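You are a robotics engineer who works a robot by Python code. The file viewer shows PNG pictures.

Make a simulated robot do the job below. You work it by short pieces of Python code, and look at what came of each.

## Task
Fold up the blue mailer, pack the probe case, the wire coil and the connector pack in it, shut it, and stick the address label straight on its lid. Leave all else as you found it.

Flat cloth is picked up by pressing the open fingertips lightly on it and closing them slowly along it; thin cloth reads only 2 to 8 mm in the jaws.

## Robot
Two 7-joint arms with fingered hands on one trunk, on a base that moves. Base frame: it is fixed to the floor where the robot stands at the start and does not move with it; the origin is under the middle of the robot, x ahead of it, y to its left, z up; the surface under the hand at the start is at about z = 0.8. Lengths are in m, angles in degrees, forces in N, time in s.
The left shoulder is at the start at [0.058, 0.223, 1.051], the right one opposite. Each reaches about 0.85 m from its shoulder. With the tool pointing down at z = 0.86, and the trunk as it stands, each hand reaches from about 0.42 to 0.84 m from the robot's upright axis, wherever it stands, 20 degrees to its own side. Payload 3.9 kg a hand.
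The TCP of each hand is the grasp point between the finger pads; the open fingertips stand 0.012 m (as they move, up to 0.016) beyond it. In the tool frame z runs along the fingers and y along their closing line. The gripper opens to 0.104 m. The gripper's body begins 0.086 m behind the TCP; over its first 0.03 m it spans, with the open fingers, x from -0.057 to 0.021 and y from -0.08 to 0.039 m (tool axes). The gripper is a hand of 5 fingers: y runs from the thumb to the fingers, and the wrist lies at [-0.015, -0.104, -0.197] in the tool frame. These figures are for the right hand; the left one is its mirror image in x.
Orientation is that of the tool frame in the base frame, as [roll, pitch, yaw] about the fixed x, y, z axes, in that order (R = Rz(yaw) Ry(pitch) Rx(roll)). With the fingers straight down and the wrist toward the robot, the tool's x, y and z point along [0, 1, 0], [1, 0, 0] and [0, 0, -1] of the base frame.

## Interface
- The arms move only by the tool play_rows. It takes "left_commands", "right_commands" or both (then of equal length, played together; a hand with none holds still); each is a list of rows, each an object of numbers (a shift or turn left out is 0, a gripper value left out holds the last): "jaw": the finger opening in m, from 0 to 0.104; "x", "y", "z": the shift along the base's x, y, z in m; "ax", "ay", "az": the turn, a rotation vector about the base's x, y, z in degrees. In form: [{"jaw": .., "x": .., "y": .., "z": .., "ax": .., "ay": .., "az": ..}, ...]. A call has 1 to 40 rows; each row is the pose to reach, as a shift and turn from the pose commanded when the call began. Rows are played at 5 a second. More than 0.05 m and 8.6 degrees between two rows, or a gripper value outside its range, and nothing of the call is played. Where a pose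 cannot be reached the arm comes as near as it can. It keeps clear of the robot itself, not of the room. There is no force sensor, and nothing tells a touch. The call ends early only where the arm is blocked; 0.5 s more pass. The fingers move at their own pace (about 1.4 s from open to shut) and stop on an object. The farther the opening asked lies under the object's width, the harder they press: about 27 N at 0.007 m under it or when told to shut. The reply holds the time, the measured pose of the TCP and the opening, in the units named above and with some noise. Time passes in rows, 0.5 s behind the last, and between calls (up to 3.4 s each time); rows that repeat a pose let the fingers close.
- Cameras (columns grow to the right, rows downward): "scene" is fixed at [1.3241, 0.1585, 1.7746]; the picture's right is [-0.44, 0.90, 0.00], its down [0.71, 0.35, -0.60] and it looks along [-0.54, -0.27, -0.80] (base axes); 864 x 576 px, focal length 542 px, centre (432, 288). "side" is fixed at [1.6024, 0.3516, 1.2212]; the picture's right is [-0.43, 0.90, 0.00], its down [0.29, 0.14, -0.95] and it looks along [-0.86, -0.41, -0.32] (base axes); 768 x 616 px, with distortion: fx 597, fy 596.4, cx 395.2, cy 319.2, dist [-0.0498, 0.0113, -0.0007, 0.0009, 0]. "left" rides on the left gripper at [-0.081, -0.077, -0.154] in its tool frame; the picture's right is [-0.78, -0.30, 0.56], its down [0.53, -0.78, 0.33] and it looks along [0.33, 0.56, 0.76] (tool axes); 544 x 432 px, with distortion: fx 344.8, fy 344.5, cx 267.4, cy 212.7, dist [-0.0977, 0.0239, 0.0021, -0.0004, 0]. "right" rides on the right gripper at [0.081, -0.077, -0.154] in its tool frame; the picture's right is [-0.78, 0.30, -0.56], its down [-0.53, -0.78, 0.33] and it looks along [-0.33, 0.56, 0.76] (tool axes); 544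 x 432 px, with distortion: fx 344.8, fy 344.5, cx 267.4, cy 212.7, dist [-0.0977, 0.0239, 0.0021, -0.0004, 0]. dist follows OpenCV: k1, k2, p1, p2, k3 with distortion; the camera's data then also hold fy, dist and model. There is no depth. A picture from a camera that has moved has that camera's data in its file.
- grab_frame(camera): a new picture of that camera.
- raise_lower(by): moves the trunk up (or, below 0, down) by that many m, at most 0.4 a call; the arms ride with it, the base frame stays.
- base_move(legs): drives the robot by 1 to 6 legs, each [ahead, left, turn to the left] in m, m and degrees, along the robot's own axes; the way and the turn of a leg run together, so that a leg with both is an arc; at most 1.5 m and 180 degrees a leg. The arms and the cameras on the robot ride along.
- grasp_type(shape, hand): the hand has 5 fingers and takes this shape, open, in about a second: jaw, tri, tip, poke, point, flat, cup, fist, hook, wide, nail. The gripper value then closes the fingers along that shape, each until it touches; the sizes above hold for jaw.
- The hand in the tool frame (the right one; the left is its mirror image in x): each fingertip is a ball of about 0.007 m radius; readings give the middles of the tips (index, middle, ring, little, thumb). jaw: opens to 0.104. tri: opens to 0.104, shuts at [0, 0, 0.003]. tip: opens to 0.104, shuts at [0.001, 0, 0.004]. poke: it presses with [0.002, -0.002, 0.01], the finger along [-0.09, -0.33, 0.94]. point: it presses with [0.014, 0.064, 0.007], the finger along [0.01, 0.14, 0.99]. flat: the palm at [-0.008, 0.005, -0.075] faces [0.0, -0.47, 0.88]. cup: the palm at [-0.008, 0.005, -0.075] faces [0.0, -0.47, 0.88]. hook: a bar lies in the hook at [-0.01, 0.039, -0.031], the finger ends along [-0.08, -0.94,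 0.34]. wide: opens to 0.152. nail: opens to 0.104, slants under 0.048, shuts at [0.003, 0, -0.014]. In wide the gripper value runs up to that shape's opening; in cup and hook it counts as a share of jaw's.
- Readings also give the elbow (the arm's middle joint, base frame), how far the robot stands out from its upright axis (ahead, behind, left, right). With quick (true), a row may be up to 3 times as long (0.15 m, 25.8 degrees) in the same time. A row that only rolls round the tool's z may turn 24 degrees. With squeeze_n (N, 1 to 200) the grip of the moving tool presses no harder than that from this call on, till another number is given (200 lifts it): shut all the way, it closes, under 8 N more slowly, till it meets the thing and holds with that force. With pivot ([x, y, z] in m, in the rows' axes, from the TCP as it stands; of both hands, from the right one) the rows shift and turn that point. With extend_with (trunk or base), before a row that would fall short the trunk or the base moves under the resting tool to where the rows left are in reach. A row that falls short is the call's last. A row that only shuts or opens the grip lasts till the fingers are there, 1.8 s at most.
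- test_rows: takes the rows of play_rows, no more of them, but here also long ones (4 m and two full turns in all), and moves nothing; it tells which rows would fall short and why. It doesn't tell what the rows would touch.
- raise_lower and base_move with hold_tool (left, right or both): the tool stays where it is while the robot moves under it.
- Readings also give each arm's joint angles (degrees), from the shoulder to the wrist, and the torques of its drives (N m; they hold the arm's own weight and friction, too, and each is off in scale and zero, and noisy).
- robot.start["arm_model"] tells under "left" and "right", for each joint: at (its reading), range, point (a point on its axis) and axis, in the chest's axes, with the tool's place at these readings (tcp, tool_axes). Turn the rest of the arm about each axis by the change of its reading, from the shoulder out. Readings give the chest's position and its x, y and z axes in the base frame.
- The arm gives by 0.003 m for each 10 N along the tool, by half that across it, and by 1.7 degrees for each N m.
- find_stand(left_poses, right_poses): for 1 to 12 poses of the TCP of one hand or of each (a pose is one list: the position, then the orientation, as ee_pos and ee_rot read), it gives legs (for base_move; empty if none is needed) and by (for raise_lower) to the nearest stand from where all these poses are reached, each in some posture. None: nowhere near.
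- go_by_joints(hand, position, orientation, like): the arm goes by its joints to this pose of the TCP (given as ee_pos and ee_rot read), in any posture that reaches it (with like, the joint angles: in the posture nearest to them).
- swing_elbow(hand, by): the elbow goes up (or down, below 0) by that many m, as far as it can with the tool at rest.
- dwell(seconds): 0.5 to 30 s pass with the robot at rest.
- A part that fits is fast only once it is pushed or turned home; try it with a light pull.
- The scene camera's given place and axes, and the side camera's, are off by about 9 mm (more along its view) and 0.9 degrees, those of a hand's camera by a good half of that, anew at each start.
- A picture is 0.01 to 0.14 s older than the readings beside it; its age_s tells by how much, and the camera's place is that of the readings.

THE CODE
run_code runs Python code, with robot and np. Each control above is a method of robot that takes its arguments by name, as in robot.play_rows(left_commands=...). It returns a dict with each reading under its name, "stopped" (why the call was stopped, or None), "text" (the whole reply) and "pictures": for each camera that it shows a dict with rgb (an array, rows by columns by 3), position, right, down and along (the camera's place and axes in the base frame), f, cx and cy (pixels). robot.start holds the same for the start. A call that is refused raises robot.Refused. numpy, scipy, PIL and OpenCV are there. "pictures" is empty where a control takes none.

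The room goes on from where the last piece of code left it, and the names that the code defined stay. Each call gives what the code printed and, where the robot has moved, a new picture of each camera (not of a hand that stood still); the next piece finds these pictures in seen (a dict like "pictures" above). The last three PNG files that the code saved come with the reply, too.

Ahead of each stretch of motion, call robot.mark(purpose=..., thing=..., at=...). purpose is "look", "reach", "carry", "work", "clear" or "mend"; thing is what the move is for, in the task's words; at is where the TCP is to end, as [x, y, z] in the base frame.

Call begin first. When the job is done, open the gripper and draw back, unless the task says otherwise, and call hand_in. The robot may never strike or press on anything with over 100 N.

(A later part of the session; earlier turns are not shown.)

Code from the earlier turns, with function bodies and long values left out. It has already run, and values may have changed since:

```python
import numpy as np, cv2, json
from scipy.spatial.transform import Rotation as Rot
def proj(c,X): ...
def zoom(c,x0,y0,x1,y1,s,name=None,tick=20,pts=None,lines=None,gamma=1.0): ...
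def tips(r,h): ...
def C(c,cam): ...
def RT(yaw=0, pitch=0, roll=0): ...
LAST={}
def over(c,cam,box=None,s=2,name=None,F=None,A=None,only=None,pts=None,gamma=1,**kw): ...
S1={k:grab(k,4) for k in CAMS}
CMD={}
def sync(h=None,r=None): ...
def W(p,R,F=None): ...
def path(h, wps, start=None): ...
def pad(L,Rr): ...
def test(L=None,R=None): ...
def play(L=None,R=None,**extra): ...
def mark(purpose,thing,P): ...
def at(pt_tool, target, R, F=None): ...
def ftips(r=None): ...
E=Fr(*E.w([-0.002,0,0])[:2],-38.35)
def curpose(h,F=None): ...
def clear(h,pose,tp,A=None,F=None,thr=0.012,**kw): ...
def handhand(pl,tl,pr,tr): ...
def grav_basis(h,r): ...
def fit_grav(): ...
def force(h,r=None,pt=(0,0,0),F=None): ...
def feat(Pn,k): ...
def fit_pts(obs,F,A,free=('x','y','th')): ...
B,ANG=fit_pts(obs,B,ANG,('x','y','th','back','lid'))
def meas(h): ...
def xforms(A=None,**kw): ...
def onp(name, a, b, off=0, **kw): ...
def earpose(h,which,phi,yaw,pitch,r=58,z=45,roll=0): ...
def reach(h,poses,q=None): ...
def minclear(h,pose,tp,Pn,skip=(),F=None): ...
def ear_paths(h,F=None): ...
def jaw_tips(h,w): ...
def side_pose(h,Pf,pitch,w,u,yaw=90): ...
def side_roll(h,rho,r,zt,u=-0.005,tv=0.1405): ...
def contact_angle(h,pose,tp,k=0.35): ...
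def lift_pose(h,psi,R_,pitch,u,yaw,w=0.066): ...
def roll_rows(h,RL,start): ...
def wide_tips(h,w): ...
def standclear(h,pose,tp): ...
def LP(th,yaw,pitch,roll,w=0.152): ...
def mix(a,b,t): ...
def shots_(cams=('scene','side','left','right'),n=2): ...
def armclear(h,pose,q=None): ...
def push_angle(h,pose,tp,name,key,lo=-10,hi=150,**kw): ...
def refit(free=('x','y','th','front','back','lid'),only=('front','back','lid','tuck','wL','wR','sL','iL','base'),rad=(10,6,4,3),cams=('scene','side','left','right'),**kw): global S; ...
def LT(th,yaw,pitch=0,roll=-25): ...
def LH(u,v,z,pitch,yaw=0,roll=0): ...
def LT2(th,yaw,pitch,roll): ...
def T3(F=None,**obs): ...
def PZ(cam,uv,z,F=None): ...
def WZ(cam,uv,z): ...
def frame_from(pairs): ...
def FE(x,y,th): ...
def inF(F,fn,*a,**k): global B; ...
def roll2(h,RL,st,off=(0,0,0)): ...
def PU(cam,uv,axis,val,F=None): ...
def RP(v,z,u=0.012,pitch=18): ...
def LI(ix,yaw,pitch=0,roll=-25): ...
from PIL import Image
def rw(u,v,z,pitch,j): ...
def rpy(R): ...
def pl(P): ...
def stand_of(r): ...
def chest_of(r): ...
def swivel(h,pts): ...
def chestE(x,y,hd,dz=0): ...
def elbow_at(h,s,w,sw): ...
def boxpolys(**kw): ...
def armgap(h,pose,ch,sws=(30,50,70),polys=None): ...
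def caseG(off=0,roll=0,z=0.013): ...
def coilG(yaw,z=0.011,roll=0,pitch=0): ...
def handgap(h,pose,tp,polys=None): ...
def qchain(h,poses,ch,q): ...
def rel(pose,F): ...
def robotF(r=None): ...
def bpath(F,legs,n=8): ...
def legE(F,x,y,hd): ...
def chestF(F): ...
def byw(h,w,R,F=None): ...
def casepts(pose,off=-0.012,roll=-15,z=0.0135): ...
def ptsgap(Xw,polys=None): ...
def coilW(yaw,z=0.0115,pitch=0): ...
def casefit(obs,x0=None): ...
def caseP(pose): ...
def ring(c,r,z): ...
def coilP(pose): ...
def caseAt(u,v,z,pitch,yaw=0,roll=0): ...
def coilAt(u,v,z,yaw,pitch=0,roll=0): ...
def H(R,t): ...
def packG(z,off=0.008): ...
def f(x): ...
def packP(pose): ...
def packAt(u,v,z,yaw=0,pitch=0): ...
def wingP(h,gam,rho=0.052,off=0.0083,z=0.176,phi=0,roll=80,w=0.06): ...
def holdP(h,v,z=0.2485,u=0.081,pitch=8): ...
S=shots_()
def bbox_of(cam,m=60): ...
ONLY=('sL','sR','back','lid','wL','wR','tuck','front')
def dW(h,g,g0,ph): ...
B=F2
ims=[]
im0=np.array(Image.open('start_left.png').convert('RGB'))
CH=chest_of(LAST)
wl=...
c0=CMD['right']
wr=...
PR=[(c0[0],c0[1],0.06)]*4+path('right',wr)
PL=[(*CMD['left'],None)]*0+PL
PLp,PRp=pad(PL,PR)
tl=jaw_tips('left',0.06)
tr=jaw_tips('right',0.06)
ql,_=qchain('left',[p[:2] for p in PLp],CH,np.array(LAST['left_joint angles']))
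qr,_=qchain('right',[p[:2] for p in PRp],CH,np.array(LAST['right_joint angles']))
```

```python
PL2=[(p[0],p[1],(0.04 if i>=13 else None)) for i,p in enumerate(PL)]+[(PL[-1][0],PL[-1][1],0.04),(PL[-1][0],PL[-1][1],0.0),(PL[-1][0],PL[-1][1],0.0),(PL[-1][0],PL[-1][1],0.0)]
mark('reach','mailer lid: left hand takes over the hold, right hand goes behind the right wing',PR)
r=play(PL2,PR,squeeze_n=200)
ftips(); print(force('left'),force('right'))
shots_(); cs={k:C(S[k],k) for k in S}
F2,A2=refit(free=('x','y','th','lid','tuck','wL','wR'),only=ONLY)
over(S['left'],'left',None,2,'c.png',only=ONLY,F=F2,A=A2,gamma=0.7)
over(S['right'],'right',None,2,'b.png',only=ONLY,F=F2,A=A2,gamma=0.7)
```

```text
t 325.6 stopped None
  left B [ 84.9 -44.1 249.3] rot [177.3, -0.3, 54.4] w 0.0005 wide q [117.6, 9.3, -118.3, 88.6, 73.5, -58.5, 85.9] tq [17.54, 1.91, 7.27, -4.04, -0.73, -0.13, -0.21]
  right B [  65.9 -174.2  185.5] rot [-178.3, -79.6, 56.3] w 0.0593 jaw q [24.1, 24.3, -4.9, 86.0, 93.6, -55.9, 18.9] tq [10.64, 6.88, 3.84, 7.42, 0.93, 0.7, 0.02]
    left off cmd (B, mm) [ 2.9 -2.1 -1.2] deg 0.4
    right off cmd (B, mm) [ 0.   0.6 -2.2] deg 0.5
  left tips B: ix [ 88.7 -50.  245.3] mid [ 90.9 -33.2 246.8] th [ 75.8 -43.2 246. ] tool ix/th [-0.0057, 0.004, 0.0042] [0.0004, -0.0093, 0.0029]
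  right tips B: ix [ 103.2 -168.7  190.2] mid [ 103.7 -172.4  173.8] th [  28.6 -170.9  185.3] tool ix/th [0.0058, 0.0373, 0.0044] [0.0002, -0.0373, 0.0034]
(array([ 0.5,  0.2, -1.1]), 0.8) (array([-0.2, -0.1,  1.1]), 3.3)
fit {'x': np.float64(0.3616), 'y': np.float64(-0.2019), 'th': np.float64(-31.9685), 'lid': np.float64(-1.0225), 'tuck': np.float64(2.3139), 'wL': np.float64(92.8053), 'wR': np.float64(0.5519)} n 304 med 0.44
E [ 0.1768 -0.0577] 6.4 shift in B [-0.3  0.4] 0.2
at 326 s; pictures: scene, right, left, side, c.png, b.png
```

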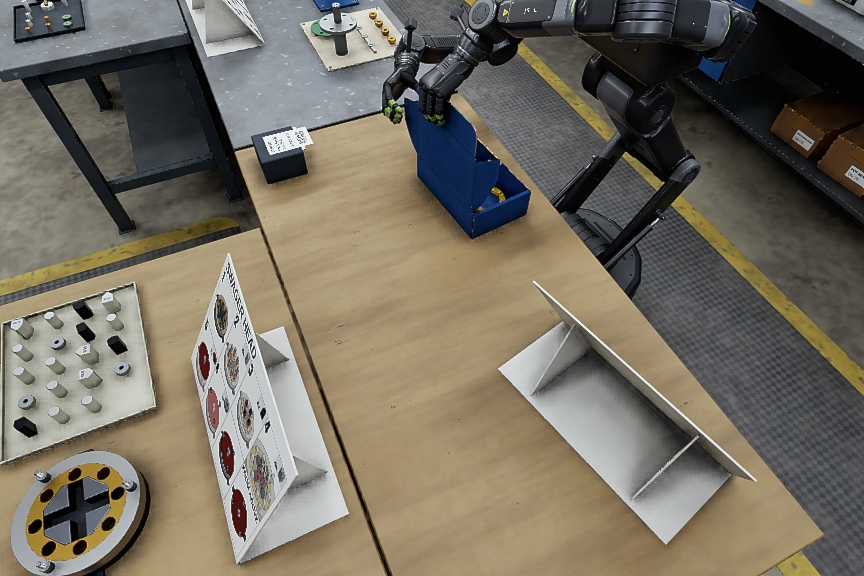

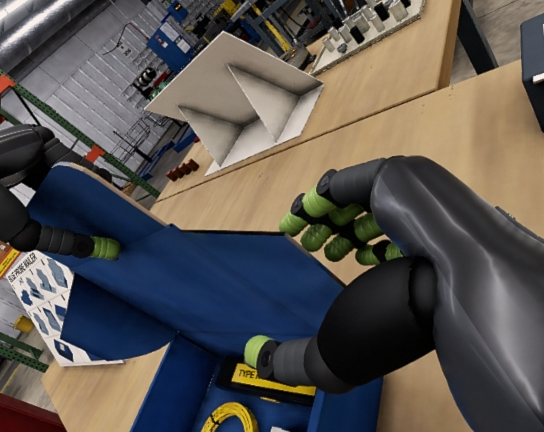

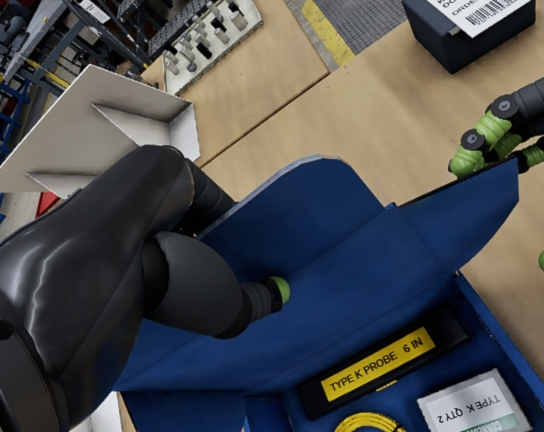

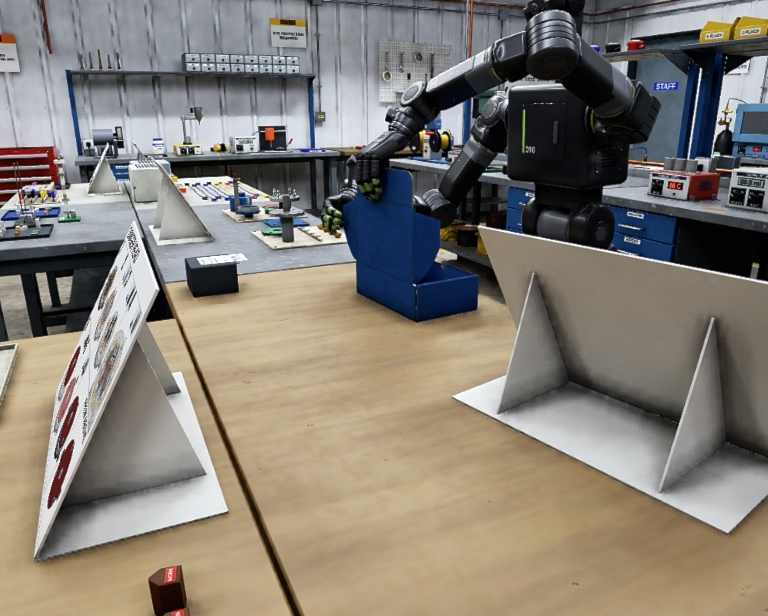

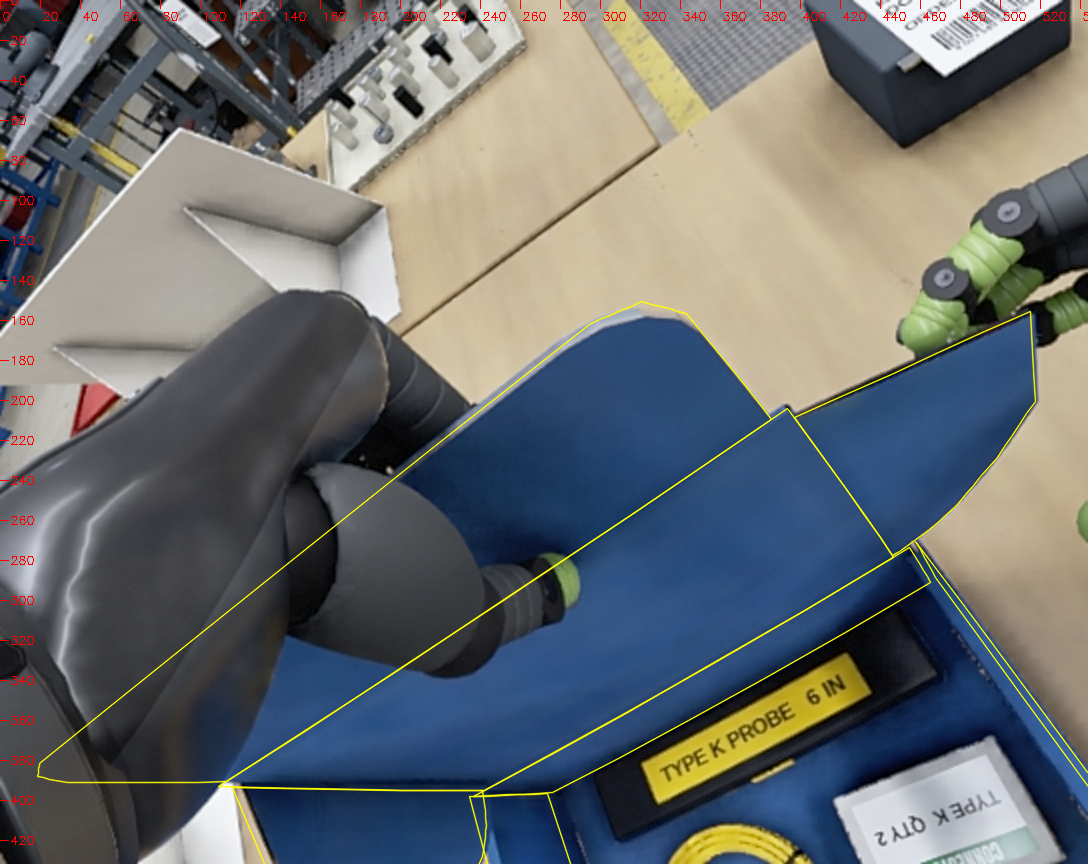

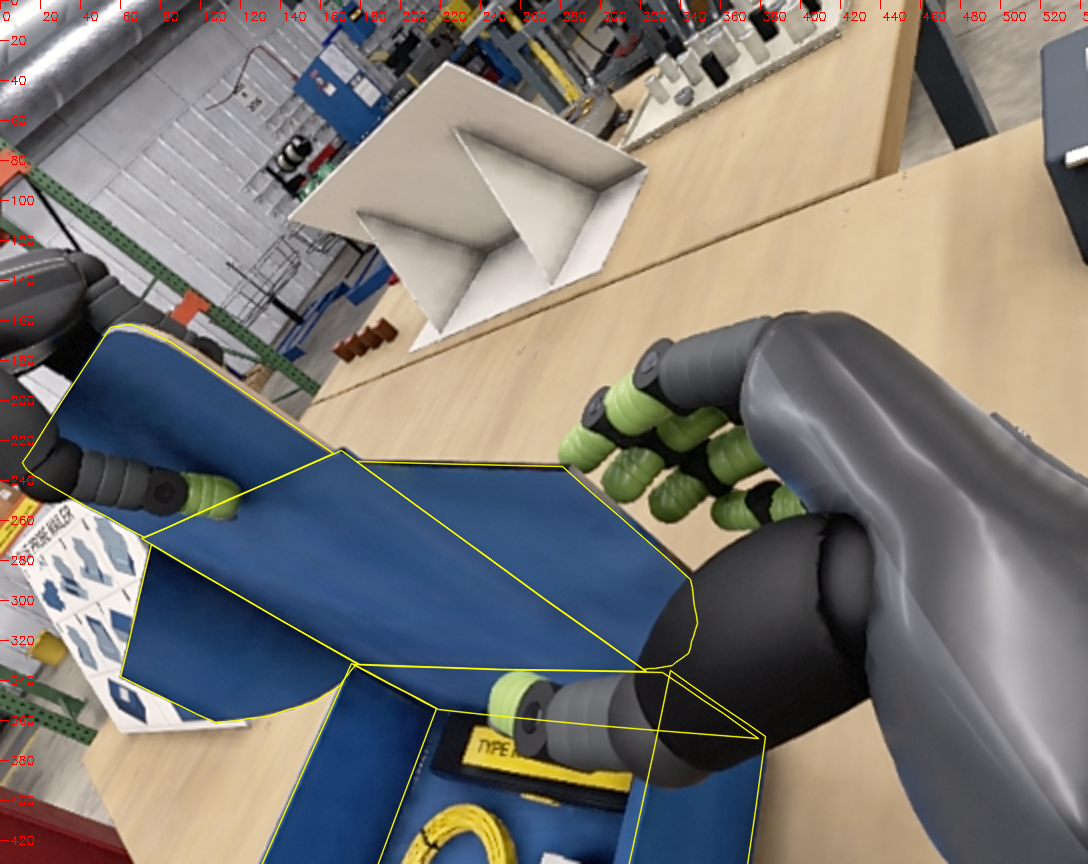

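```python
B=F2; ANG.update(lid=-1,tuck=2,wL=93,wR=0)
CH=chest_of(LAST); sync('right')
print('elbows E',np.round(E.l(np.array(LAST['right_elbow']))*1000),np.round(E.l(np.array(LAST['left_elbow']))*1000))
gs=[0,12,26,40,54,68,82,96,108,120,130,136,136,136,122,104,88,74]
PR=[(*wingP('right',g,phi=12*min(1,max(gs[:i+1])/110)),None) for i,g in enumerate(gs)]
tr=np.array(LAST['right_fingertips']); tl=np.array(LAST['left_fingertips'])
qr,_=qchain('right',[p[:2] for p in PR],CH,np.array(LAST['right_joint angles']))
for g,p,k in zip(gs,PR,qr):
    print(g,np.round(B.l(p[0])*1000),k,clear('right',p,tr,wR=g,thr=0.008),'|',handhand(meas('left'),tl,p,tr),armgap('right',p,CH,sws=(10,30,50)))
test(None,PR)
```

```text
elbows E [-149. -462.  145.] [-45. 163. 552.]
0 [  52. -174.  188.] (0, 47, 27) wR:ixT:-2 | LixT-RixT:114 (490, 778, 177, 111)
12 [  41. -173.  188.] (0, 47, 27) wR:ixT:-3 | LixT-RixT:115 (476, 779, 184, 111)
26 [  28. -170.  188.] (0, 47, 27) wR:ixT:-3 | LixT-RixT:115 (459, 778, 192, 111)
40 [  17. -164.  188.] (0, 43, 27) wR:ixT:-4 | LixT-RixT:113 (443, 773, 197, 114)
54 [   7. -155.  188.] (0, 39, 27) wR:ixT:-4 | LixT-RixT:110 (427, 765, 197, 116)
68 [  -1. -144.  188.] (0, 36, 27) wR:ixT:-4 | LixT-RixT:105 (412, 754, 187, 119)
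82 [  -6. -131.  188.] (0, 33, 27) wR:ixT:-4 | LthT-RixT:97 (400, 741, 177, 122)
96 [  -8. -118.  188.] (0, 31, 26) wR:ixT:-4 | LthT-RixT:89 (391, 726, 165, 124)
108 [  -8. -106.  188.] (0, 30, 25) wR:ixT:-3 | LthT-RixT:81 (386, 713, 155, 125)
120 [ -5. -95. 188.] (0, 30, 24) wR:ixT:-3 | LthT-RixT:72 (387, 702, 147, 125)
130 [ -1. -87. 188.] (0, 31, 24) wR:ixT:-2 | LthT-RixT:65 (389, 693, 140, 124)
136 [  2. -82. 188.] (0, 31, 24) wR:ixT:-2 | LthT-RixT:61 (391, 688, 136, 123)
136 [  2. -82. 188.] (0, 31, 25) wR:ixT:-2 | LthT-RixT:61 (391, 688, 136, 123)
136 [  2. -82. 188.] (0, 31, 26) wR:ixT:-2 | LthT-RixT:61 (391, 688, 136, 123)
122 [ -4. -93. 188.] (0, 30, 29) wR:ixT:-3 | LthT-RixT:71 (387, 700, 145, 125)
104 [  -8. -109.  188.] (0, 30, 32) wR:ixT:-4 | LthT-RixT:83 (386, 716, 158, 126)
88 [  -7. -124.  188.] (0, 30, 35) wR:ixT:-4 | LthT-RixT:94 (389, 729, 168, 125)
74 [  -3. -136.  188.] (0, 32, 36) wR:ixT:-4 | LthT-RixT:102 (395, 740, 177, 124)
test 18 rows: every row is in reach
right fingertips at the last pose, as now bent (base frame): [[0.317, -0.338, 0.994], [0.315, -0.341, 0.977], [0.311, -0.346, 0.961], [0.302, -0.357, 0.949], [0.261, -0.288, 0.988]]
at 326 s; pictures: scene, side
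```

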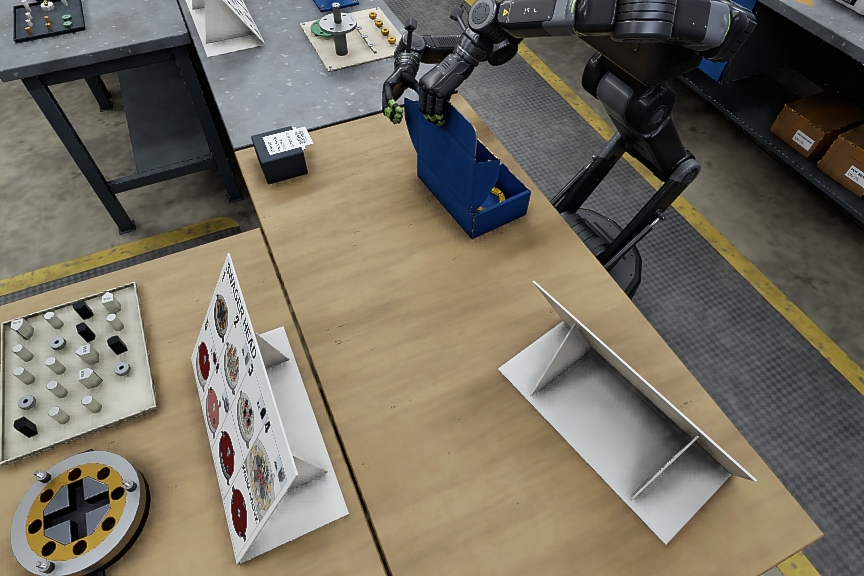

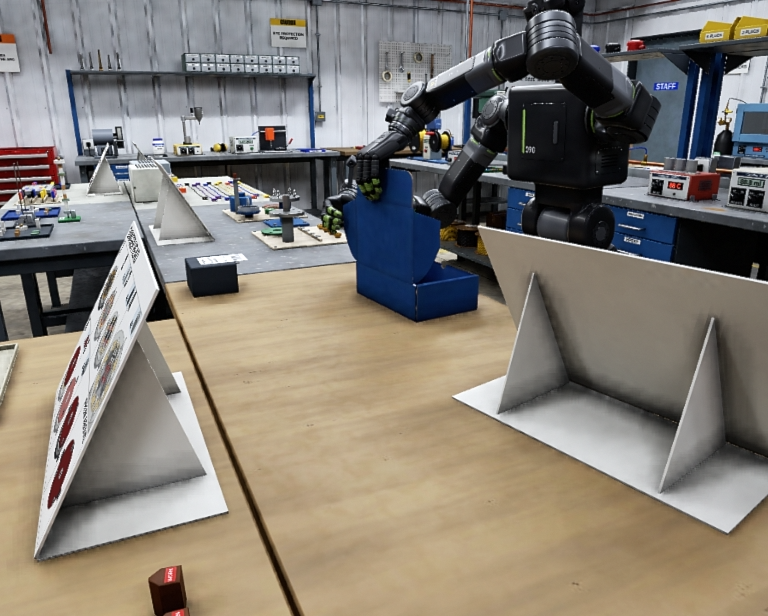

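```python
mark('work','right wing of the mailer lid: fold it inward past square',PR)
r=play(None,PR)
ftips()
shots_(); cs={k:C(S[k],k) for k in S}
F2,A2=refit(free=('x','y','th','lid','tuck','wL','wR'),only=ONLY,wR=88)
over(S['left'],'left',None,2,'c.png',only=ONLY,F=F2,A=A2,gamma=0.7)
over(S['right'],'right',None,2,'b.png',only=ONLY,F=F2,A=A2,gamma=0.7)
```

```text
t 330.4 stopped None
  left B [ 85.5 -42.7 249.3] rot [177.2, -0.1, 54.3] w 0.0001 wide q [117.5, 9.5, -118.3, 88.6, 73.5, -58.4, 85.7] tq [18.5, 1.19, 8.17, -4.48, -0.85, -0.05, -0.18]
  right B [  -2.6 -137.3  188.5] rot [179.5, -80.3, 46.7] w 0.0607 jaw q [5.3, 23.2, -5.0, 112.6, 72.1, -40.0, 40.3] tq [7.26, 5.9, 3.62, 7.49, 0.59, 1.31, -0.03]
    right off cmd (B, mm) [ 0.7 -1.   0.8] deg 0.4
  left tips B: ix [ 88.9 -48.9 244.9] mid [ 90.5 -32.7 247.4] th [ 77.8 -42.5 246.3] tool ix/th [-0.006, 0.0036, 0.0046] [-0.0003, -0.0079, 0.0026]
  right tips B: ix [  34.9 -139.8  193.5] mid [  34.8 -143.3  177.1] th [ -38.5 -126.4  188.1] tool ix/th [0.0058, 0.0373, 0.0044] [0.0002, -0.0373, 0.0034]
fit {'x': np.float64(0.3585), 'y': np.float64(-0.2031), 'th': np.float64(-29.6442), 'lid': np.float64(-1.6255), 'tuck': np.float64(2.5279), 'wL': np.float64(91.7269), 'wR': np.float64(84.385)} n 346 med 0.38
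E [ 0.1751 -0.0605] 8.7 shift in B [-2.  -2.6] 2.3
at 330 s; pictures: scene, right, side, c.png, b.png
```

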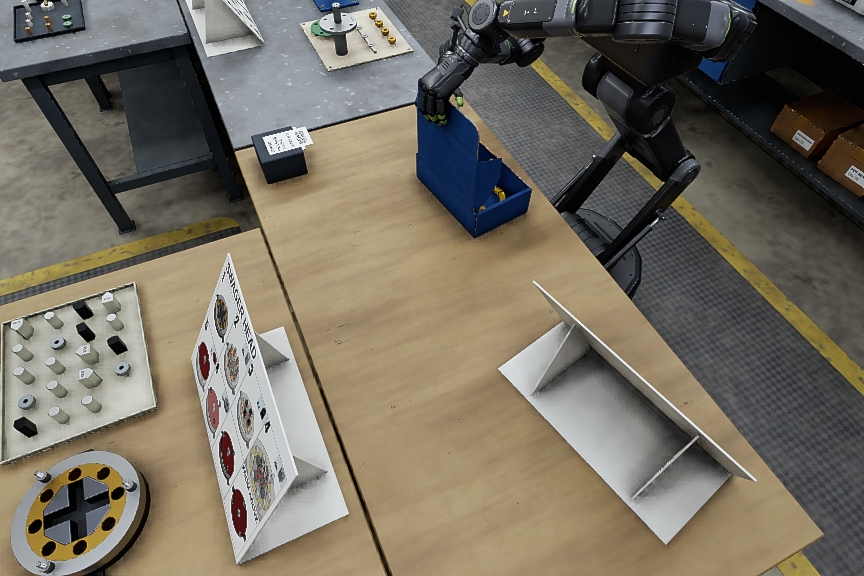

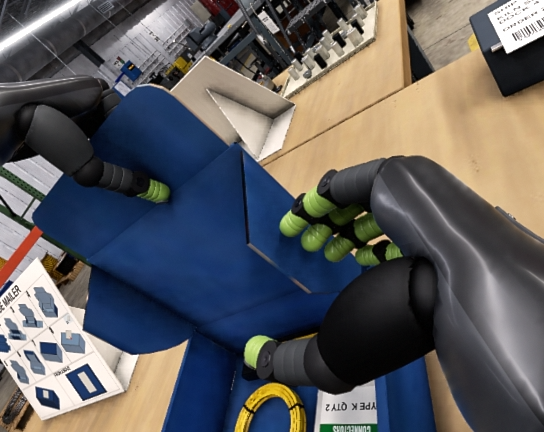

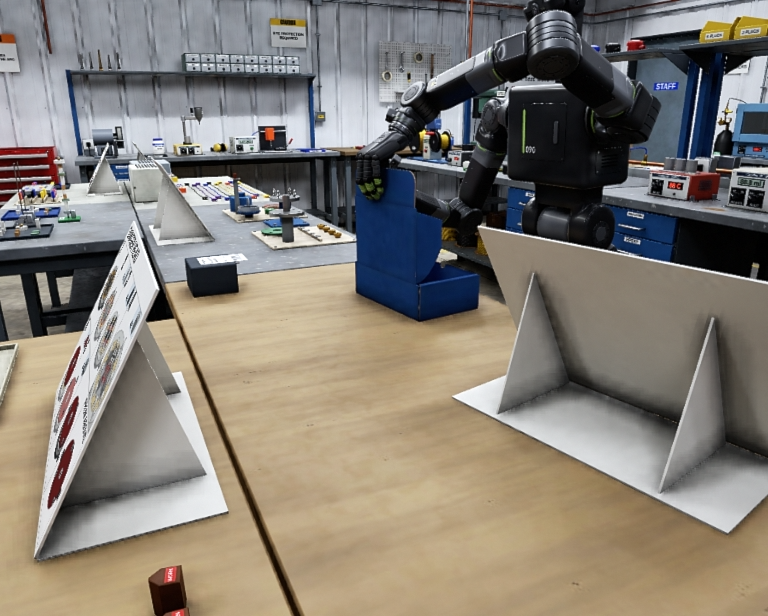

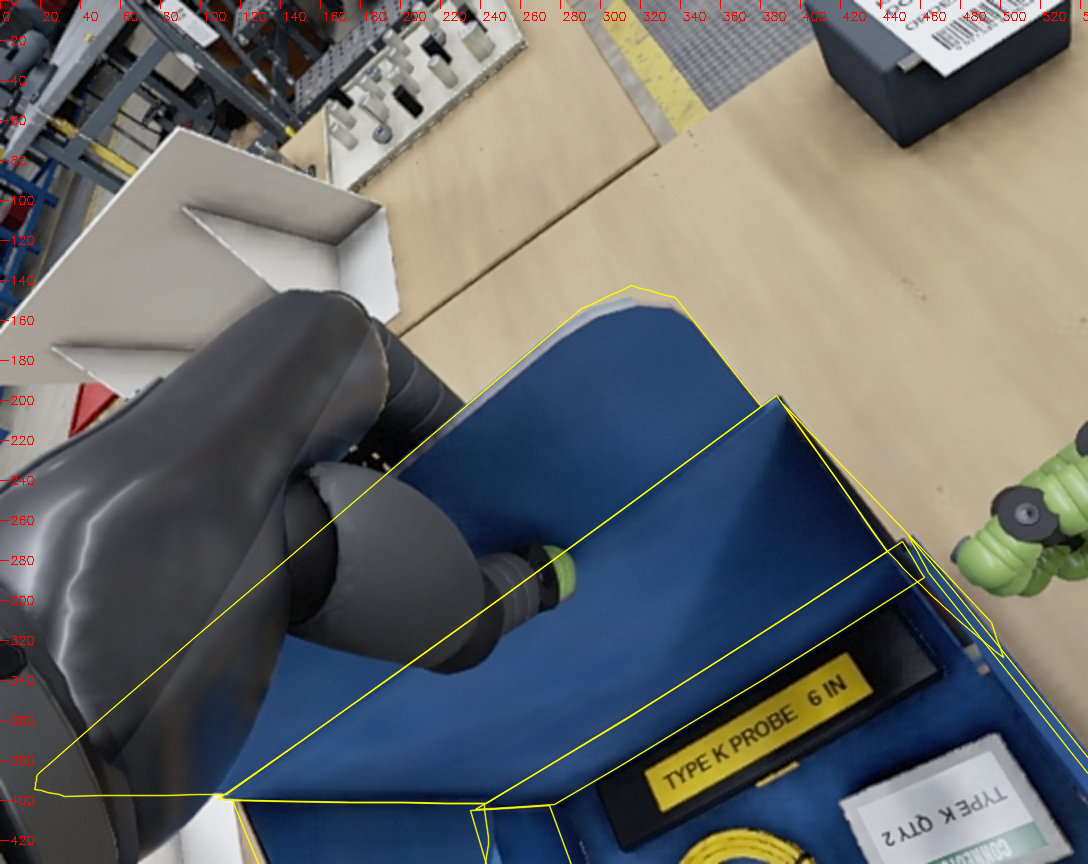

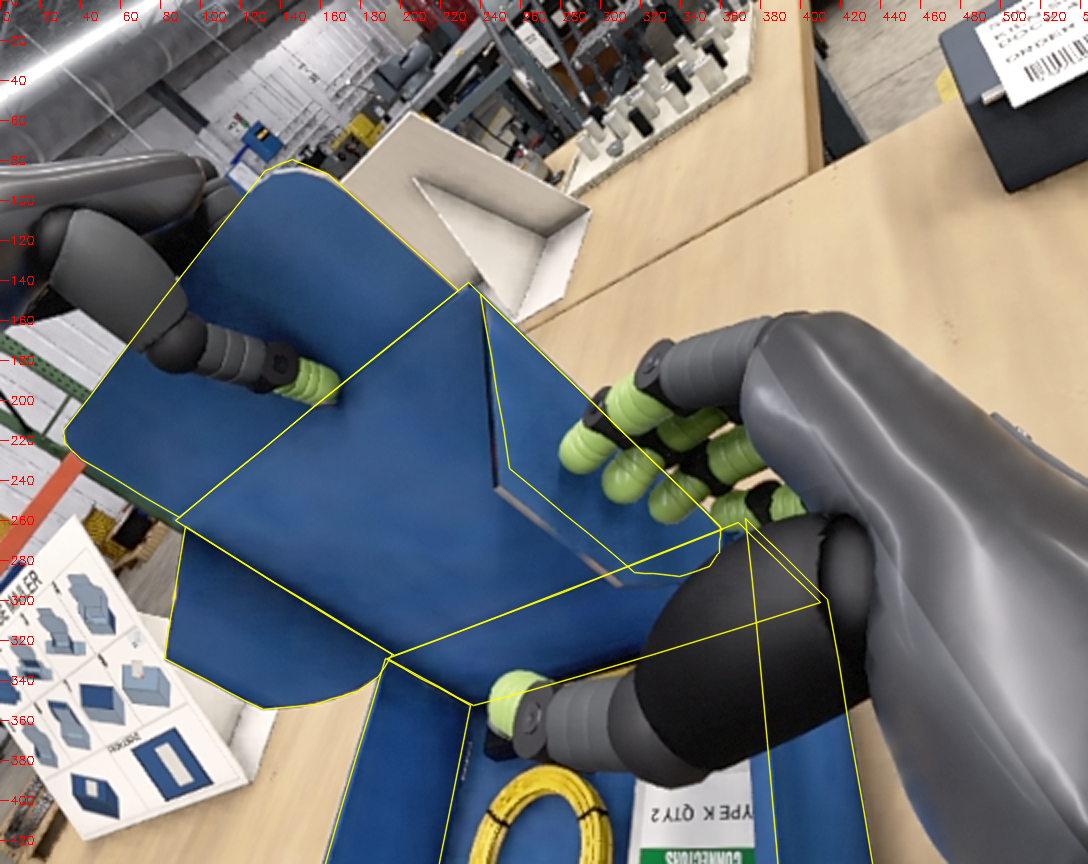

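```python
B=F2; ANG.update(lid=-1.6,tuck=2.5,wL=92)
for a in (86,88,90,92,94):
    P=np.array([onp('wR',287,-188,wR=a),onp('wR',228,-188,wR=a)])
    print(a,np.round(proj(cs['right'],B.w(P)),1).tolist(),np.round(proj(cs['left'],B.w(P)),1).tolist())
zoom(S['right'],220,200,340,310,8,'a.png',gamma=0.7,tick=10)
zoom(S['left'],420,250,540,370,8,'b.png',gamma=0.7,tick=10)
zoom(S['right'],0,250,140,430,6,'c.png',tick=0)
```

```text
86 [[167.0, 345.9], [242.3, 386.0]] [[492.1, 315.4], [498.9, 331.4]]
88 [[164.8, 346.1], [239.8, 385.9]] [[487.9, 318.4], [495.6, 333.7]]
90 [[162.7, 346.1], [237.4, 385.6]] [[483.6, 321.1], [492.2, 335.8]]
92 [[160.7, 346.0], [235.1, 385.3]] [[479.2, 323.7], [488.7, 337.8]]
94 [[158.9, 345.7], [232.9, 384.8]] [[474.7, 326.1], [485.2, 339.7]]
at 330 s; pictures: a.png, b.png, c.png
```

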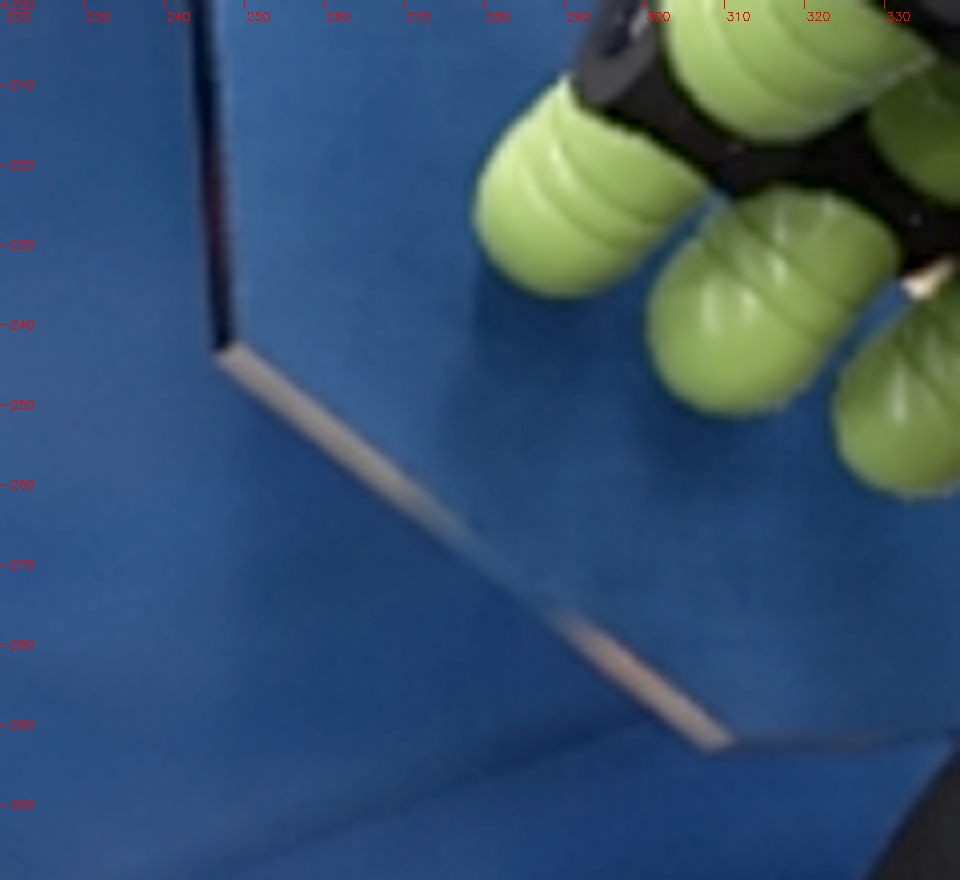

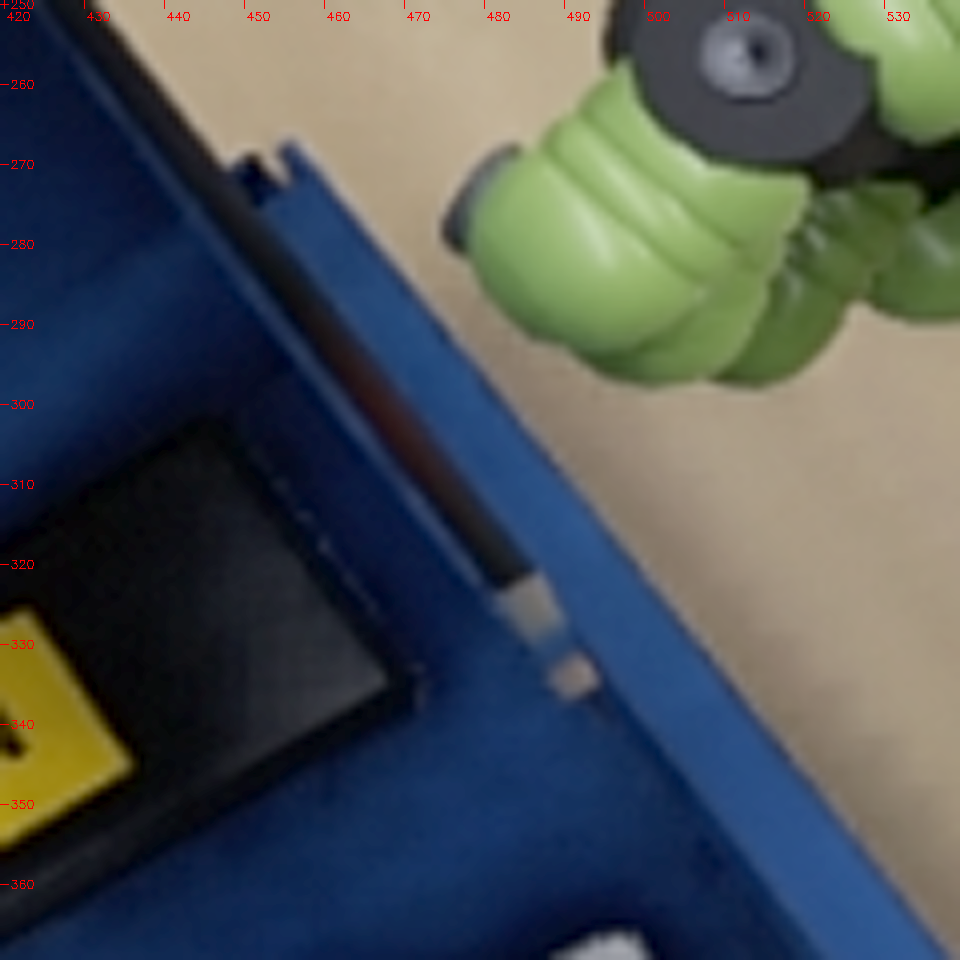

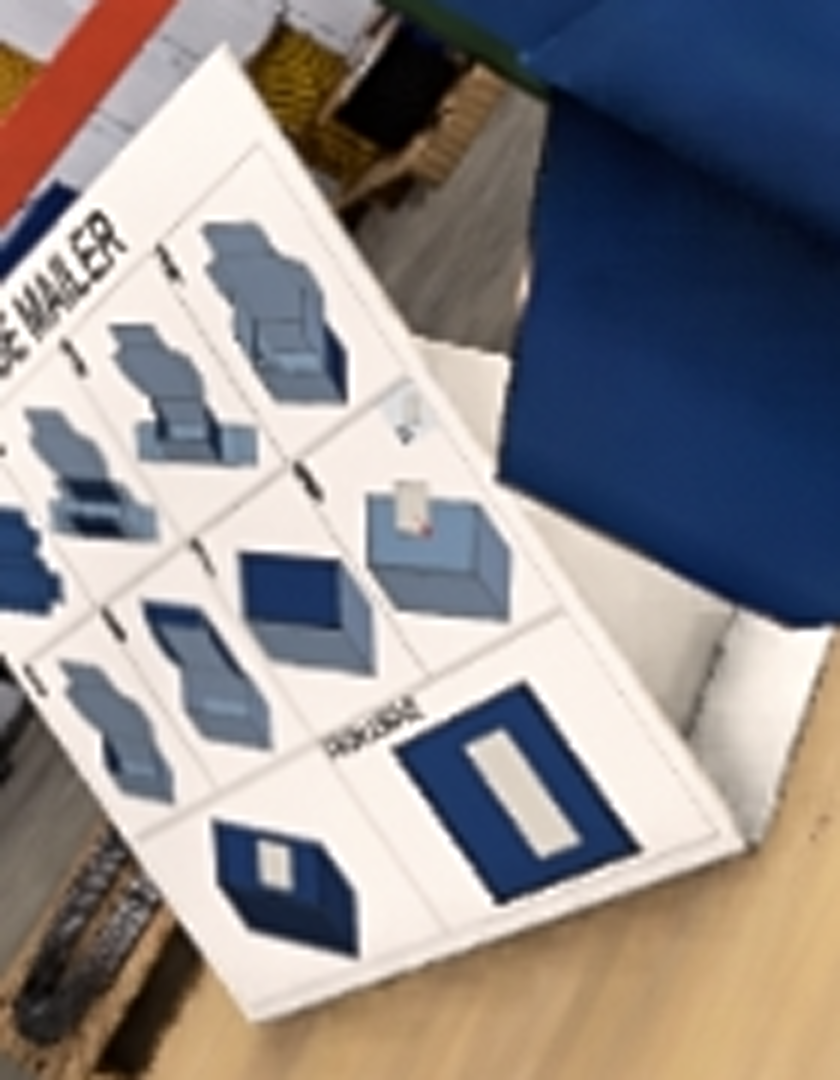

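```python
ANG.update(wR=90)
P=np.array([onp('wR',287,-188),onp('wR',228,-188)])
print(proj(C(S['right'],'right'),B.w(P)), proj(cs['right'],B.w(P)), cs['right']['position'], S['right']['position'])
```

```text
[[246.30867913 238.57599463]
 [308.7146072  289.15410534]] [[162.70492853 346.11554757]
 [237.44558114 385.64358785]] [ 0.19066284 -0.45929071  1.09968386] [ 0.1361 -0.3623  1.0927]
at 330 s; pictures: none, as the robot has not moved
```

```python
def snap(cams=('scene','side','left','right')):
    global S,cs
    S=shots_(cams); cs={k:C(S[k],k) for k in S}
cs={k:C(S[k],k) for k in S}
H0=onp('lid',159,0)[[0,2]]; print(H0, onp('lid',318,0))
def lidf(beta):
    b=np.radians(beta); d=np.array([-np.cos(b),np.sin(b)]); n=np.array([np.sin(b),np.cos(b)]); return H0+0.159*d,d,n
def tuckpt(beta,tau,b,off=0.0085):
    K_,d,n=lidf(beta); t_=np.radians(tau); tv=np.cos(t_)*d-np.sin(t_)*n; m=np.sin(t_)*d+np.cos(t_)*n
    return K_+b*tv+off*m
def thumbP(beta,tau,b,pitch,w,v=-0.092,roll=8,off=0.0085,yaw=0):
    p=tuckpt(beta,tau,b,off); return at(jaw_tips('right',w)[4],[p[0],v,p[1]],RT(yaw,pitch,roll))
pL,RL=curpose('left'); pLm=B.l(meas('left')[0]); print(np.round(pL*1000,1),np.round(pLm*1000,1),np.round(B.l(tips(LAST,'left'))*1000,1))
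K0=lidf(91.6)[0]
def leftP(dp,beta,dz=0.0,back=0.0):
    Rr=Rot.from_euler('y',-dp,degrees=True).as_matrix(); K1=lidf(beta)[0]
    R=Rr@RL; p=np.array([K1[0],0,K1[1]+dz])+Rr@(pL-np.array([K0[0],0,K0[1]]))-back*R[:,2]
    return W(p,R)
CH=chest_of(LAST); tl=np.array(LAST['left_fingertips'])
Ps=[leftP(dp,91.6-dp/78*4.6) for dp in np.linspace(0,78,7)]
print(qchain('left',Ps,CH,np.array(LAST['left_joint angles']))[0])
for dp,p in zip(np.linspace(0,78,7),Ps):
    print(dp,np.round(B.l(p[0])*1000),clear('left',p,tl,lid=-1.6+dp/78*4.6,tuck=max(0,dp-12)),armgap('left',p,CH,sws=(30,60,90)), push_angle('left',p,tl,'tuck','tuck',lo=-20,hi=int(dp)+0,lid=-1.6+dp/78*4.6))
for v,ro in((-0.088,0),(-0.092,8),(-0.092,15),(-0.097,8)):
    for tau in(55,68,78):
        pr=thumbP(87,tau,0.052,0,0.055,v=v,roll=ro); tr=jaw_tips('right',0.055)
        print(v,ro,tau,handhand(Ps[-1],tl,pr,tr),handhand(Ps[-1],jaw_tips('left',0.03),pr,tr),clear('right',pr,tr,lid=3,tuck=tau),qchain('right',[pr],CH,np.array([73.7,0.8,-58.4,82.4,27.7,-96.4,54.8]))[0])
```

```text
[0.081  0.0795] [0.08543954 0.         0.23843801]
[ 82.5 -43.4 250.5] [ 85.8 -43.6 249.3] [[ 89.  -49.9 244.9]
 [ 91.2 -33.8 247.4]
 [ 89.1 -16.6 249.3]
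 [ 91.1  -1.5 262.5]
 [ 78.1 -43.  246.3]]
[(0, 35, 106), (0, 37, 102), (0, 29, 99), (0, 22, 92), (0, 22, 77), (0, 31, 63), (0, 36, 55)]
0.0 [ 83. -43. 250.] lid:ixT:-1 tuck:ringT:-9 (492, 321, 124, 196) (np.float64(0.0), 'ringT', array([ 86., -17., 250.]))
13.0 [ 78. -43. 250.] lid:ixT:-1 tuck:ix:-10 (454, 311, 124, 163) (np.float64(13.0), 'ringT', array([ 81., -17., 250.]))
26.0 [ 73. -43. 248.] lid:ixT:-1 tuck:lit:-10 (427, 305, 122, 138) (np.float64(26.0), 'ixT', array([ 78., -50., 245.]))
39.0 [ 69. -43. 246.] lid:ixT:-1 tuck:lit:-10 (413, 302, 134, 124) (np.float64(39.0), 'ixT', array([ 74., -50., 245.]))
52.0 [ 66. -43. 244.] lid:ixT:-1 tuck:lit:-10 (416, 300, 133, 122) (np.float64(52.0), 'ixT', array([ 71., -50., 243.]))
65.0 [ 63. -43. 241.] lid:ixT:-1 tuck:lit:-9 (434, 298, 110, 127) (np.float64(65.0), 'ixT', array([ 68., -50., 242.]))
78.0 [ 60. -43. 238.] lid:ixT:-1 tuck:lit:-9 (464, 301, 62, 111) (np.float64(78.0), 'ixT', array([ 65., -50., 240.]))
-0.088 0 55 Lix-RthT:21 Lix-Rth:16 tuck:thT:-1 [(0, 24, 71)]
-0.088 0 68 Lix-Rth:18 Lix-Rth:15 tuck:thT:-1 [(0, 24, 71)]
-0.088 0 78 Lix-Rth:16 Lix-Rth:14 tuck:thT:-1 [(0, 24, 71)]
-0.092 8 55 Lix-RthT:24 Lix-RthT:21 tuck:thT:-1 [(0, 27, 64)]
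-0.092 8 68 Lix-RthT:22 Lix-Rth:21 tuck:thT:-1 [(0, 27, 64)]
-0.092 8 78 Lix-Rth:22 Lix-Rth:21 tuck:thT:-1 [(0, 27, 64)]
-0.092 15 55 Lix-RthT:24 Lix-RthT:21 tuck:thT:-1 [(0, 29, 59)]
-0.092 15 68 Lix-RthT:22 Lix-Rth:23 tuck:thT:-1 [(0, 30, 59)]
-0.092 15 78 Lix-RthT:23 Lix-Rth:24 tuck:thT:-1 [(0, 30, 59)]
-0.097 8 55 Lix-RthT:29 Lix-RthT:26 tuck:thT:-1 [(0, 27, 64)]
-0.097 8 68 Lix-RthT:27 Lix-Rth:26 tuck:thT:-1 [(0, 27, 64)]
-0.097 8 78 Lix-Rth:27 Lix-Rth:26 tuck:thT:-1 [(0, 27, 64)]
at 330 s; pictures: none, as the robot has not moved
```

```python
sync(); pL,RL=curpose('left')
dps=[0,2,6,12,19,26,33,40,47,54,61,67,72,76,78,78]
PL=[(*leftP(dp,91.6-dp/78*4.6,dz=-0.0008*min(1,dp/20)),None) for dp in dps]
hov=thumbP(87,62,0.050,0,0.055,v=-0.088,roll=6,off=0.0085); hov=(hov[0]+[0,0,0.022],hov[1])
print('hover',np.round(B.l(hov[0])*1000))
wr=[(W([0.008,-0.178,0.205],RT(-9,0,73)),None,0.025),
    (W([0.040,-0.205,0.270],RT(-4,0,50)),0.055,0.03),
    (W([0.066,-0.170,0.318],RT(0,0,24)),None,0.03),
    (W([0.068,-0.110,0.316],RT(0,0,9)),None,0.025),
    (hov,None,0.012)]
PR=path('right',wr); print(len(PL),len(PR))
PLp,PRp=pad(PL,PR); tr=jaw_tips('right',0.058)
qr,_=qchain('right',[p[:2] for p in PRp],CH,np.array(LAST['right_joint angles']))
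for i,(a,b) in enumerate(zip(PLp,PRp)):
    dp=dps[min(i,len(dps)-1)]
    print(i,dp,np.round(B.l(b[0])*1000),qr[i],clear('right',b,tr,thr=0.015,lid=-1.6+dp/78*4.6,tuck=max(0,dp-20)),'||',handhand(a,tl,b,tr))
_=test(PL,PR)
```

```text
hover [ 67. -88. 292.]
16 16
0 0 [   1. -156.  197.] (0, 34, 33)  || LixT-RixT:114
1 2 [   8. -178.  205.] (0, 37, 36)  || LixT-RixT:126
2 6 [  16. -185.  221.] (0, 37, 38)  || LixT-RixT:125
3 12 [  24. -191.  238.] (0, 38, 41)  || Lcam-Rcam:119
4 19 [  32. -198.  254.] (0, 39, 43)  || Lcam-Rth:116
5 26 [  40. -205.  270.] (0, 41, 46)  || Lcam-Rth:111
6 33 [  46. -196.  282.] (0, 41, 49)  || Lcam-Rth:106
7 40 [  53. -187.  294.] (0, 42, 52)  || Lcam-Rth:110
8 47 [  59. -179.  306.] (0, 41, 57)  || Lpalm-RthT:102
9 54 [  66. -170.  318.] (0, 38, 62)  || Lpalm-RthT:95
10 61 [  67. -150.  317.] (0, 38, 68)  || Lix-RthT:77
11 67 [  67. -130.  317.] (0, 37, 74)  || Lix-RthT:61
12 72 [  68. -110.  316.] (0, 36, 81)  || Lix-RthT:48
13 76 [  68. -103.  308.] (0, 38, 84)  || Lix-RthT:42
14 78 [ 67. -95. 300.] (0, 39, 87)  || Lix-RthT:34
15 78 [ 67. -88. 292.] (0, 40, 89) tuck:thT:14 || Lix-RthT:24
test 16 rows: every row is in reach
left fingertips at the last pose, as now bent (base frame): [[0.39, -0.278, 1.043], [0.397, -0.262, 1.045], [0.403, -0.247, 1.044], [0.4, -0.227, 1.048], [0.392, -0.27, 1.032]]
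right fingertips at the last pose, as now bent (base frame): [[0.408, -0.325, 1.089], [0.4, -0.339, 1.087], [0.392, -0.355, 1.089], [0.386, -0.369, 1.1], [0.34, -0.293, 1.089]]
at 330 s; pictures: scene, side
```

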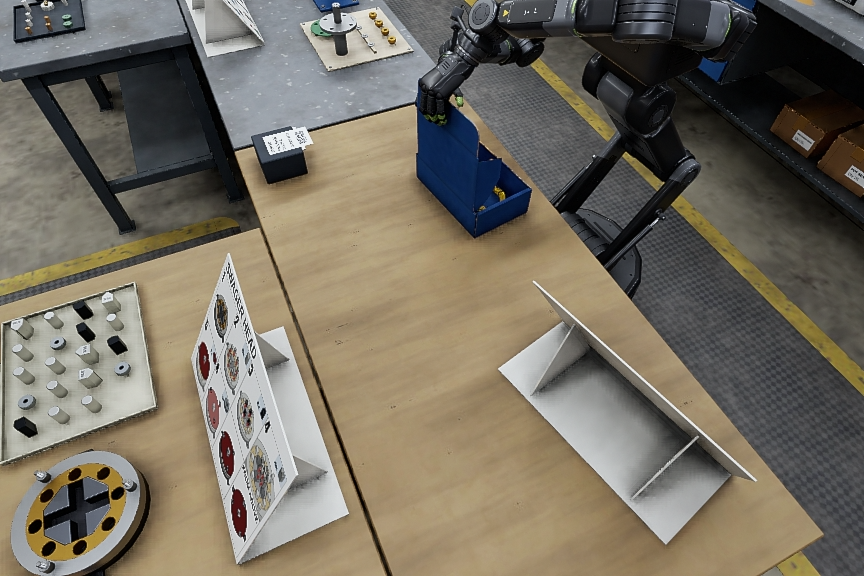

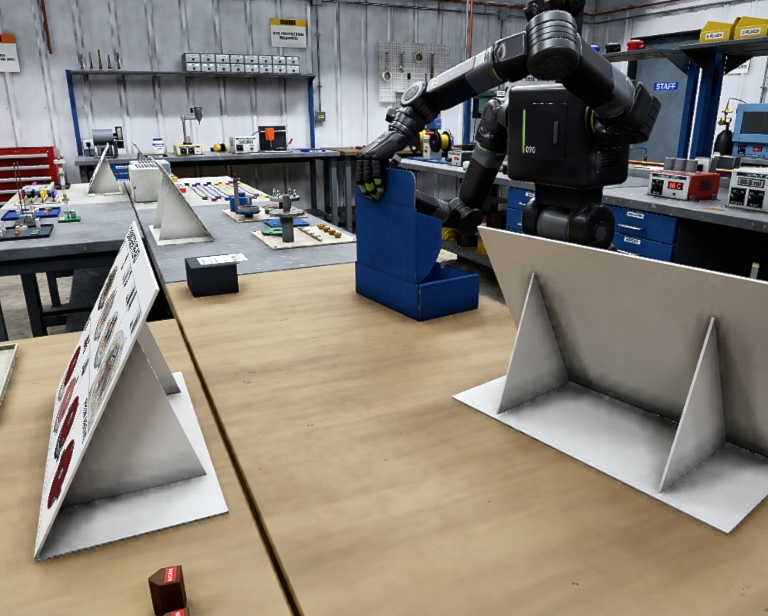

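```python
mark('work','tuck flap of the mailer lid: fold it forward',PL)
r=play(PL,PR)
ftips(); print(force('left'),force('right'))
F2,A2=refit(free=('x','y','th','lid','tuck'),only=ONLY,lid=3,tuck=66); cs={k:C(S[k],k) for k in S}
over(S['side'],'side',(300,110,540,340),4,'a.png',only=ONLY,F=F2,A=A2,gamma=0.7)
over(S['left'],'left',None,2,'c.png',only=ONLY,F=F2,A=A2,gamma=0.7)
over(S['right'],'right',None,2,'b.png',only=ONLY,F=F2,A=A2,gamma=0.7)
```

```text
t 334.7 stopped None
  left B [ 61.2 -43.3 239.9] rot [99.5, -6.1, 59.2] w 0.0001 wide q [77.4, 9.6, -118.0, 97.1, -43.9, -107.1, 105.6] tq [15.93, -1.74, 8.16, 0.1, -1.35, -0.46, -0.08]
  right B [ 66.3 -85.6 294.4] rot [179.9, -5.9, 60.5] w 0.0546 jaw q [73.4, 20.7, -48.7, 98.5, 43.4, -99.3, 51.8] tq [15.08, -0.2, 6.28, 2.44, -0.49, 0.8, 0.06]
    left off cmd (B, mm) [-0.9  0.2 -0.2] deg 0.3
    right off cmd (B, mm) [-0.5  2.6  2.5] deg 0.2
  left tips B: ix [ 66.2 -49.7 242. ] mid [ 62.7 -33.  243.5] th [ 63.4 -42.5 230.3] tool ix/th [-0.006, 0.0036, 0.0046] [-0.0002, -0.0091, 0.0037]
  right tips B: ix [101.8 -79.9 291.6] mid [100.5 -96.  289.5] th [ 31.1 -85.1 290.7] tool ix/th [0.0053, 0.0355, 0.0034] [0.0002, -0.0352, 0.0037]
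(array([-0.9, -1. ,  2.1]), 1.6) (array([ 2. ,  1.4, -3.8]), 2.1)
fit {'x': np.float64(0.3822), 'y': np.float64(-0.217), 'th': np.float64(-26.781), 'lid': np.float64(14.1491), 'tuck': np.float64(56.8495)} n 258 med 0.34
E [ 0.2023 -0.0567] 11.6 shift in B [27.5 -0.4] 2.9
at 335 s; pictures: scene, right, left, side, a.png, c.png, b.png
```

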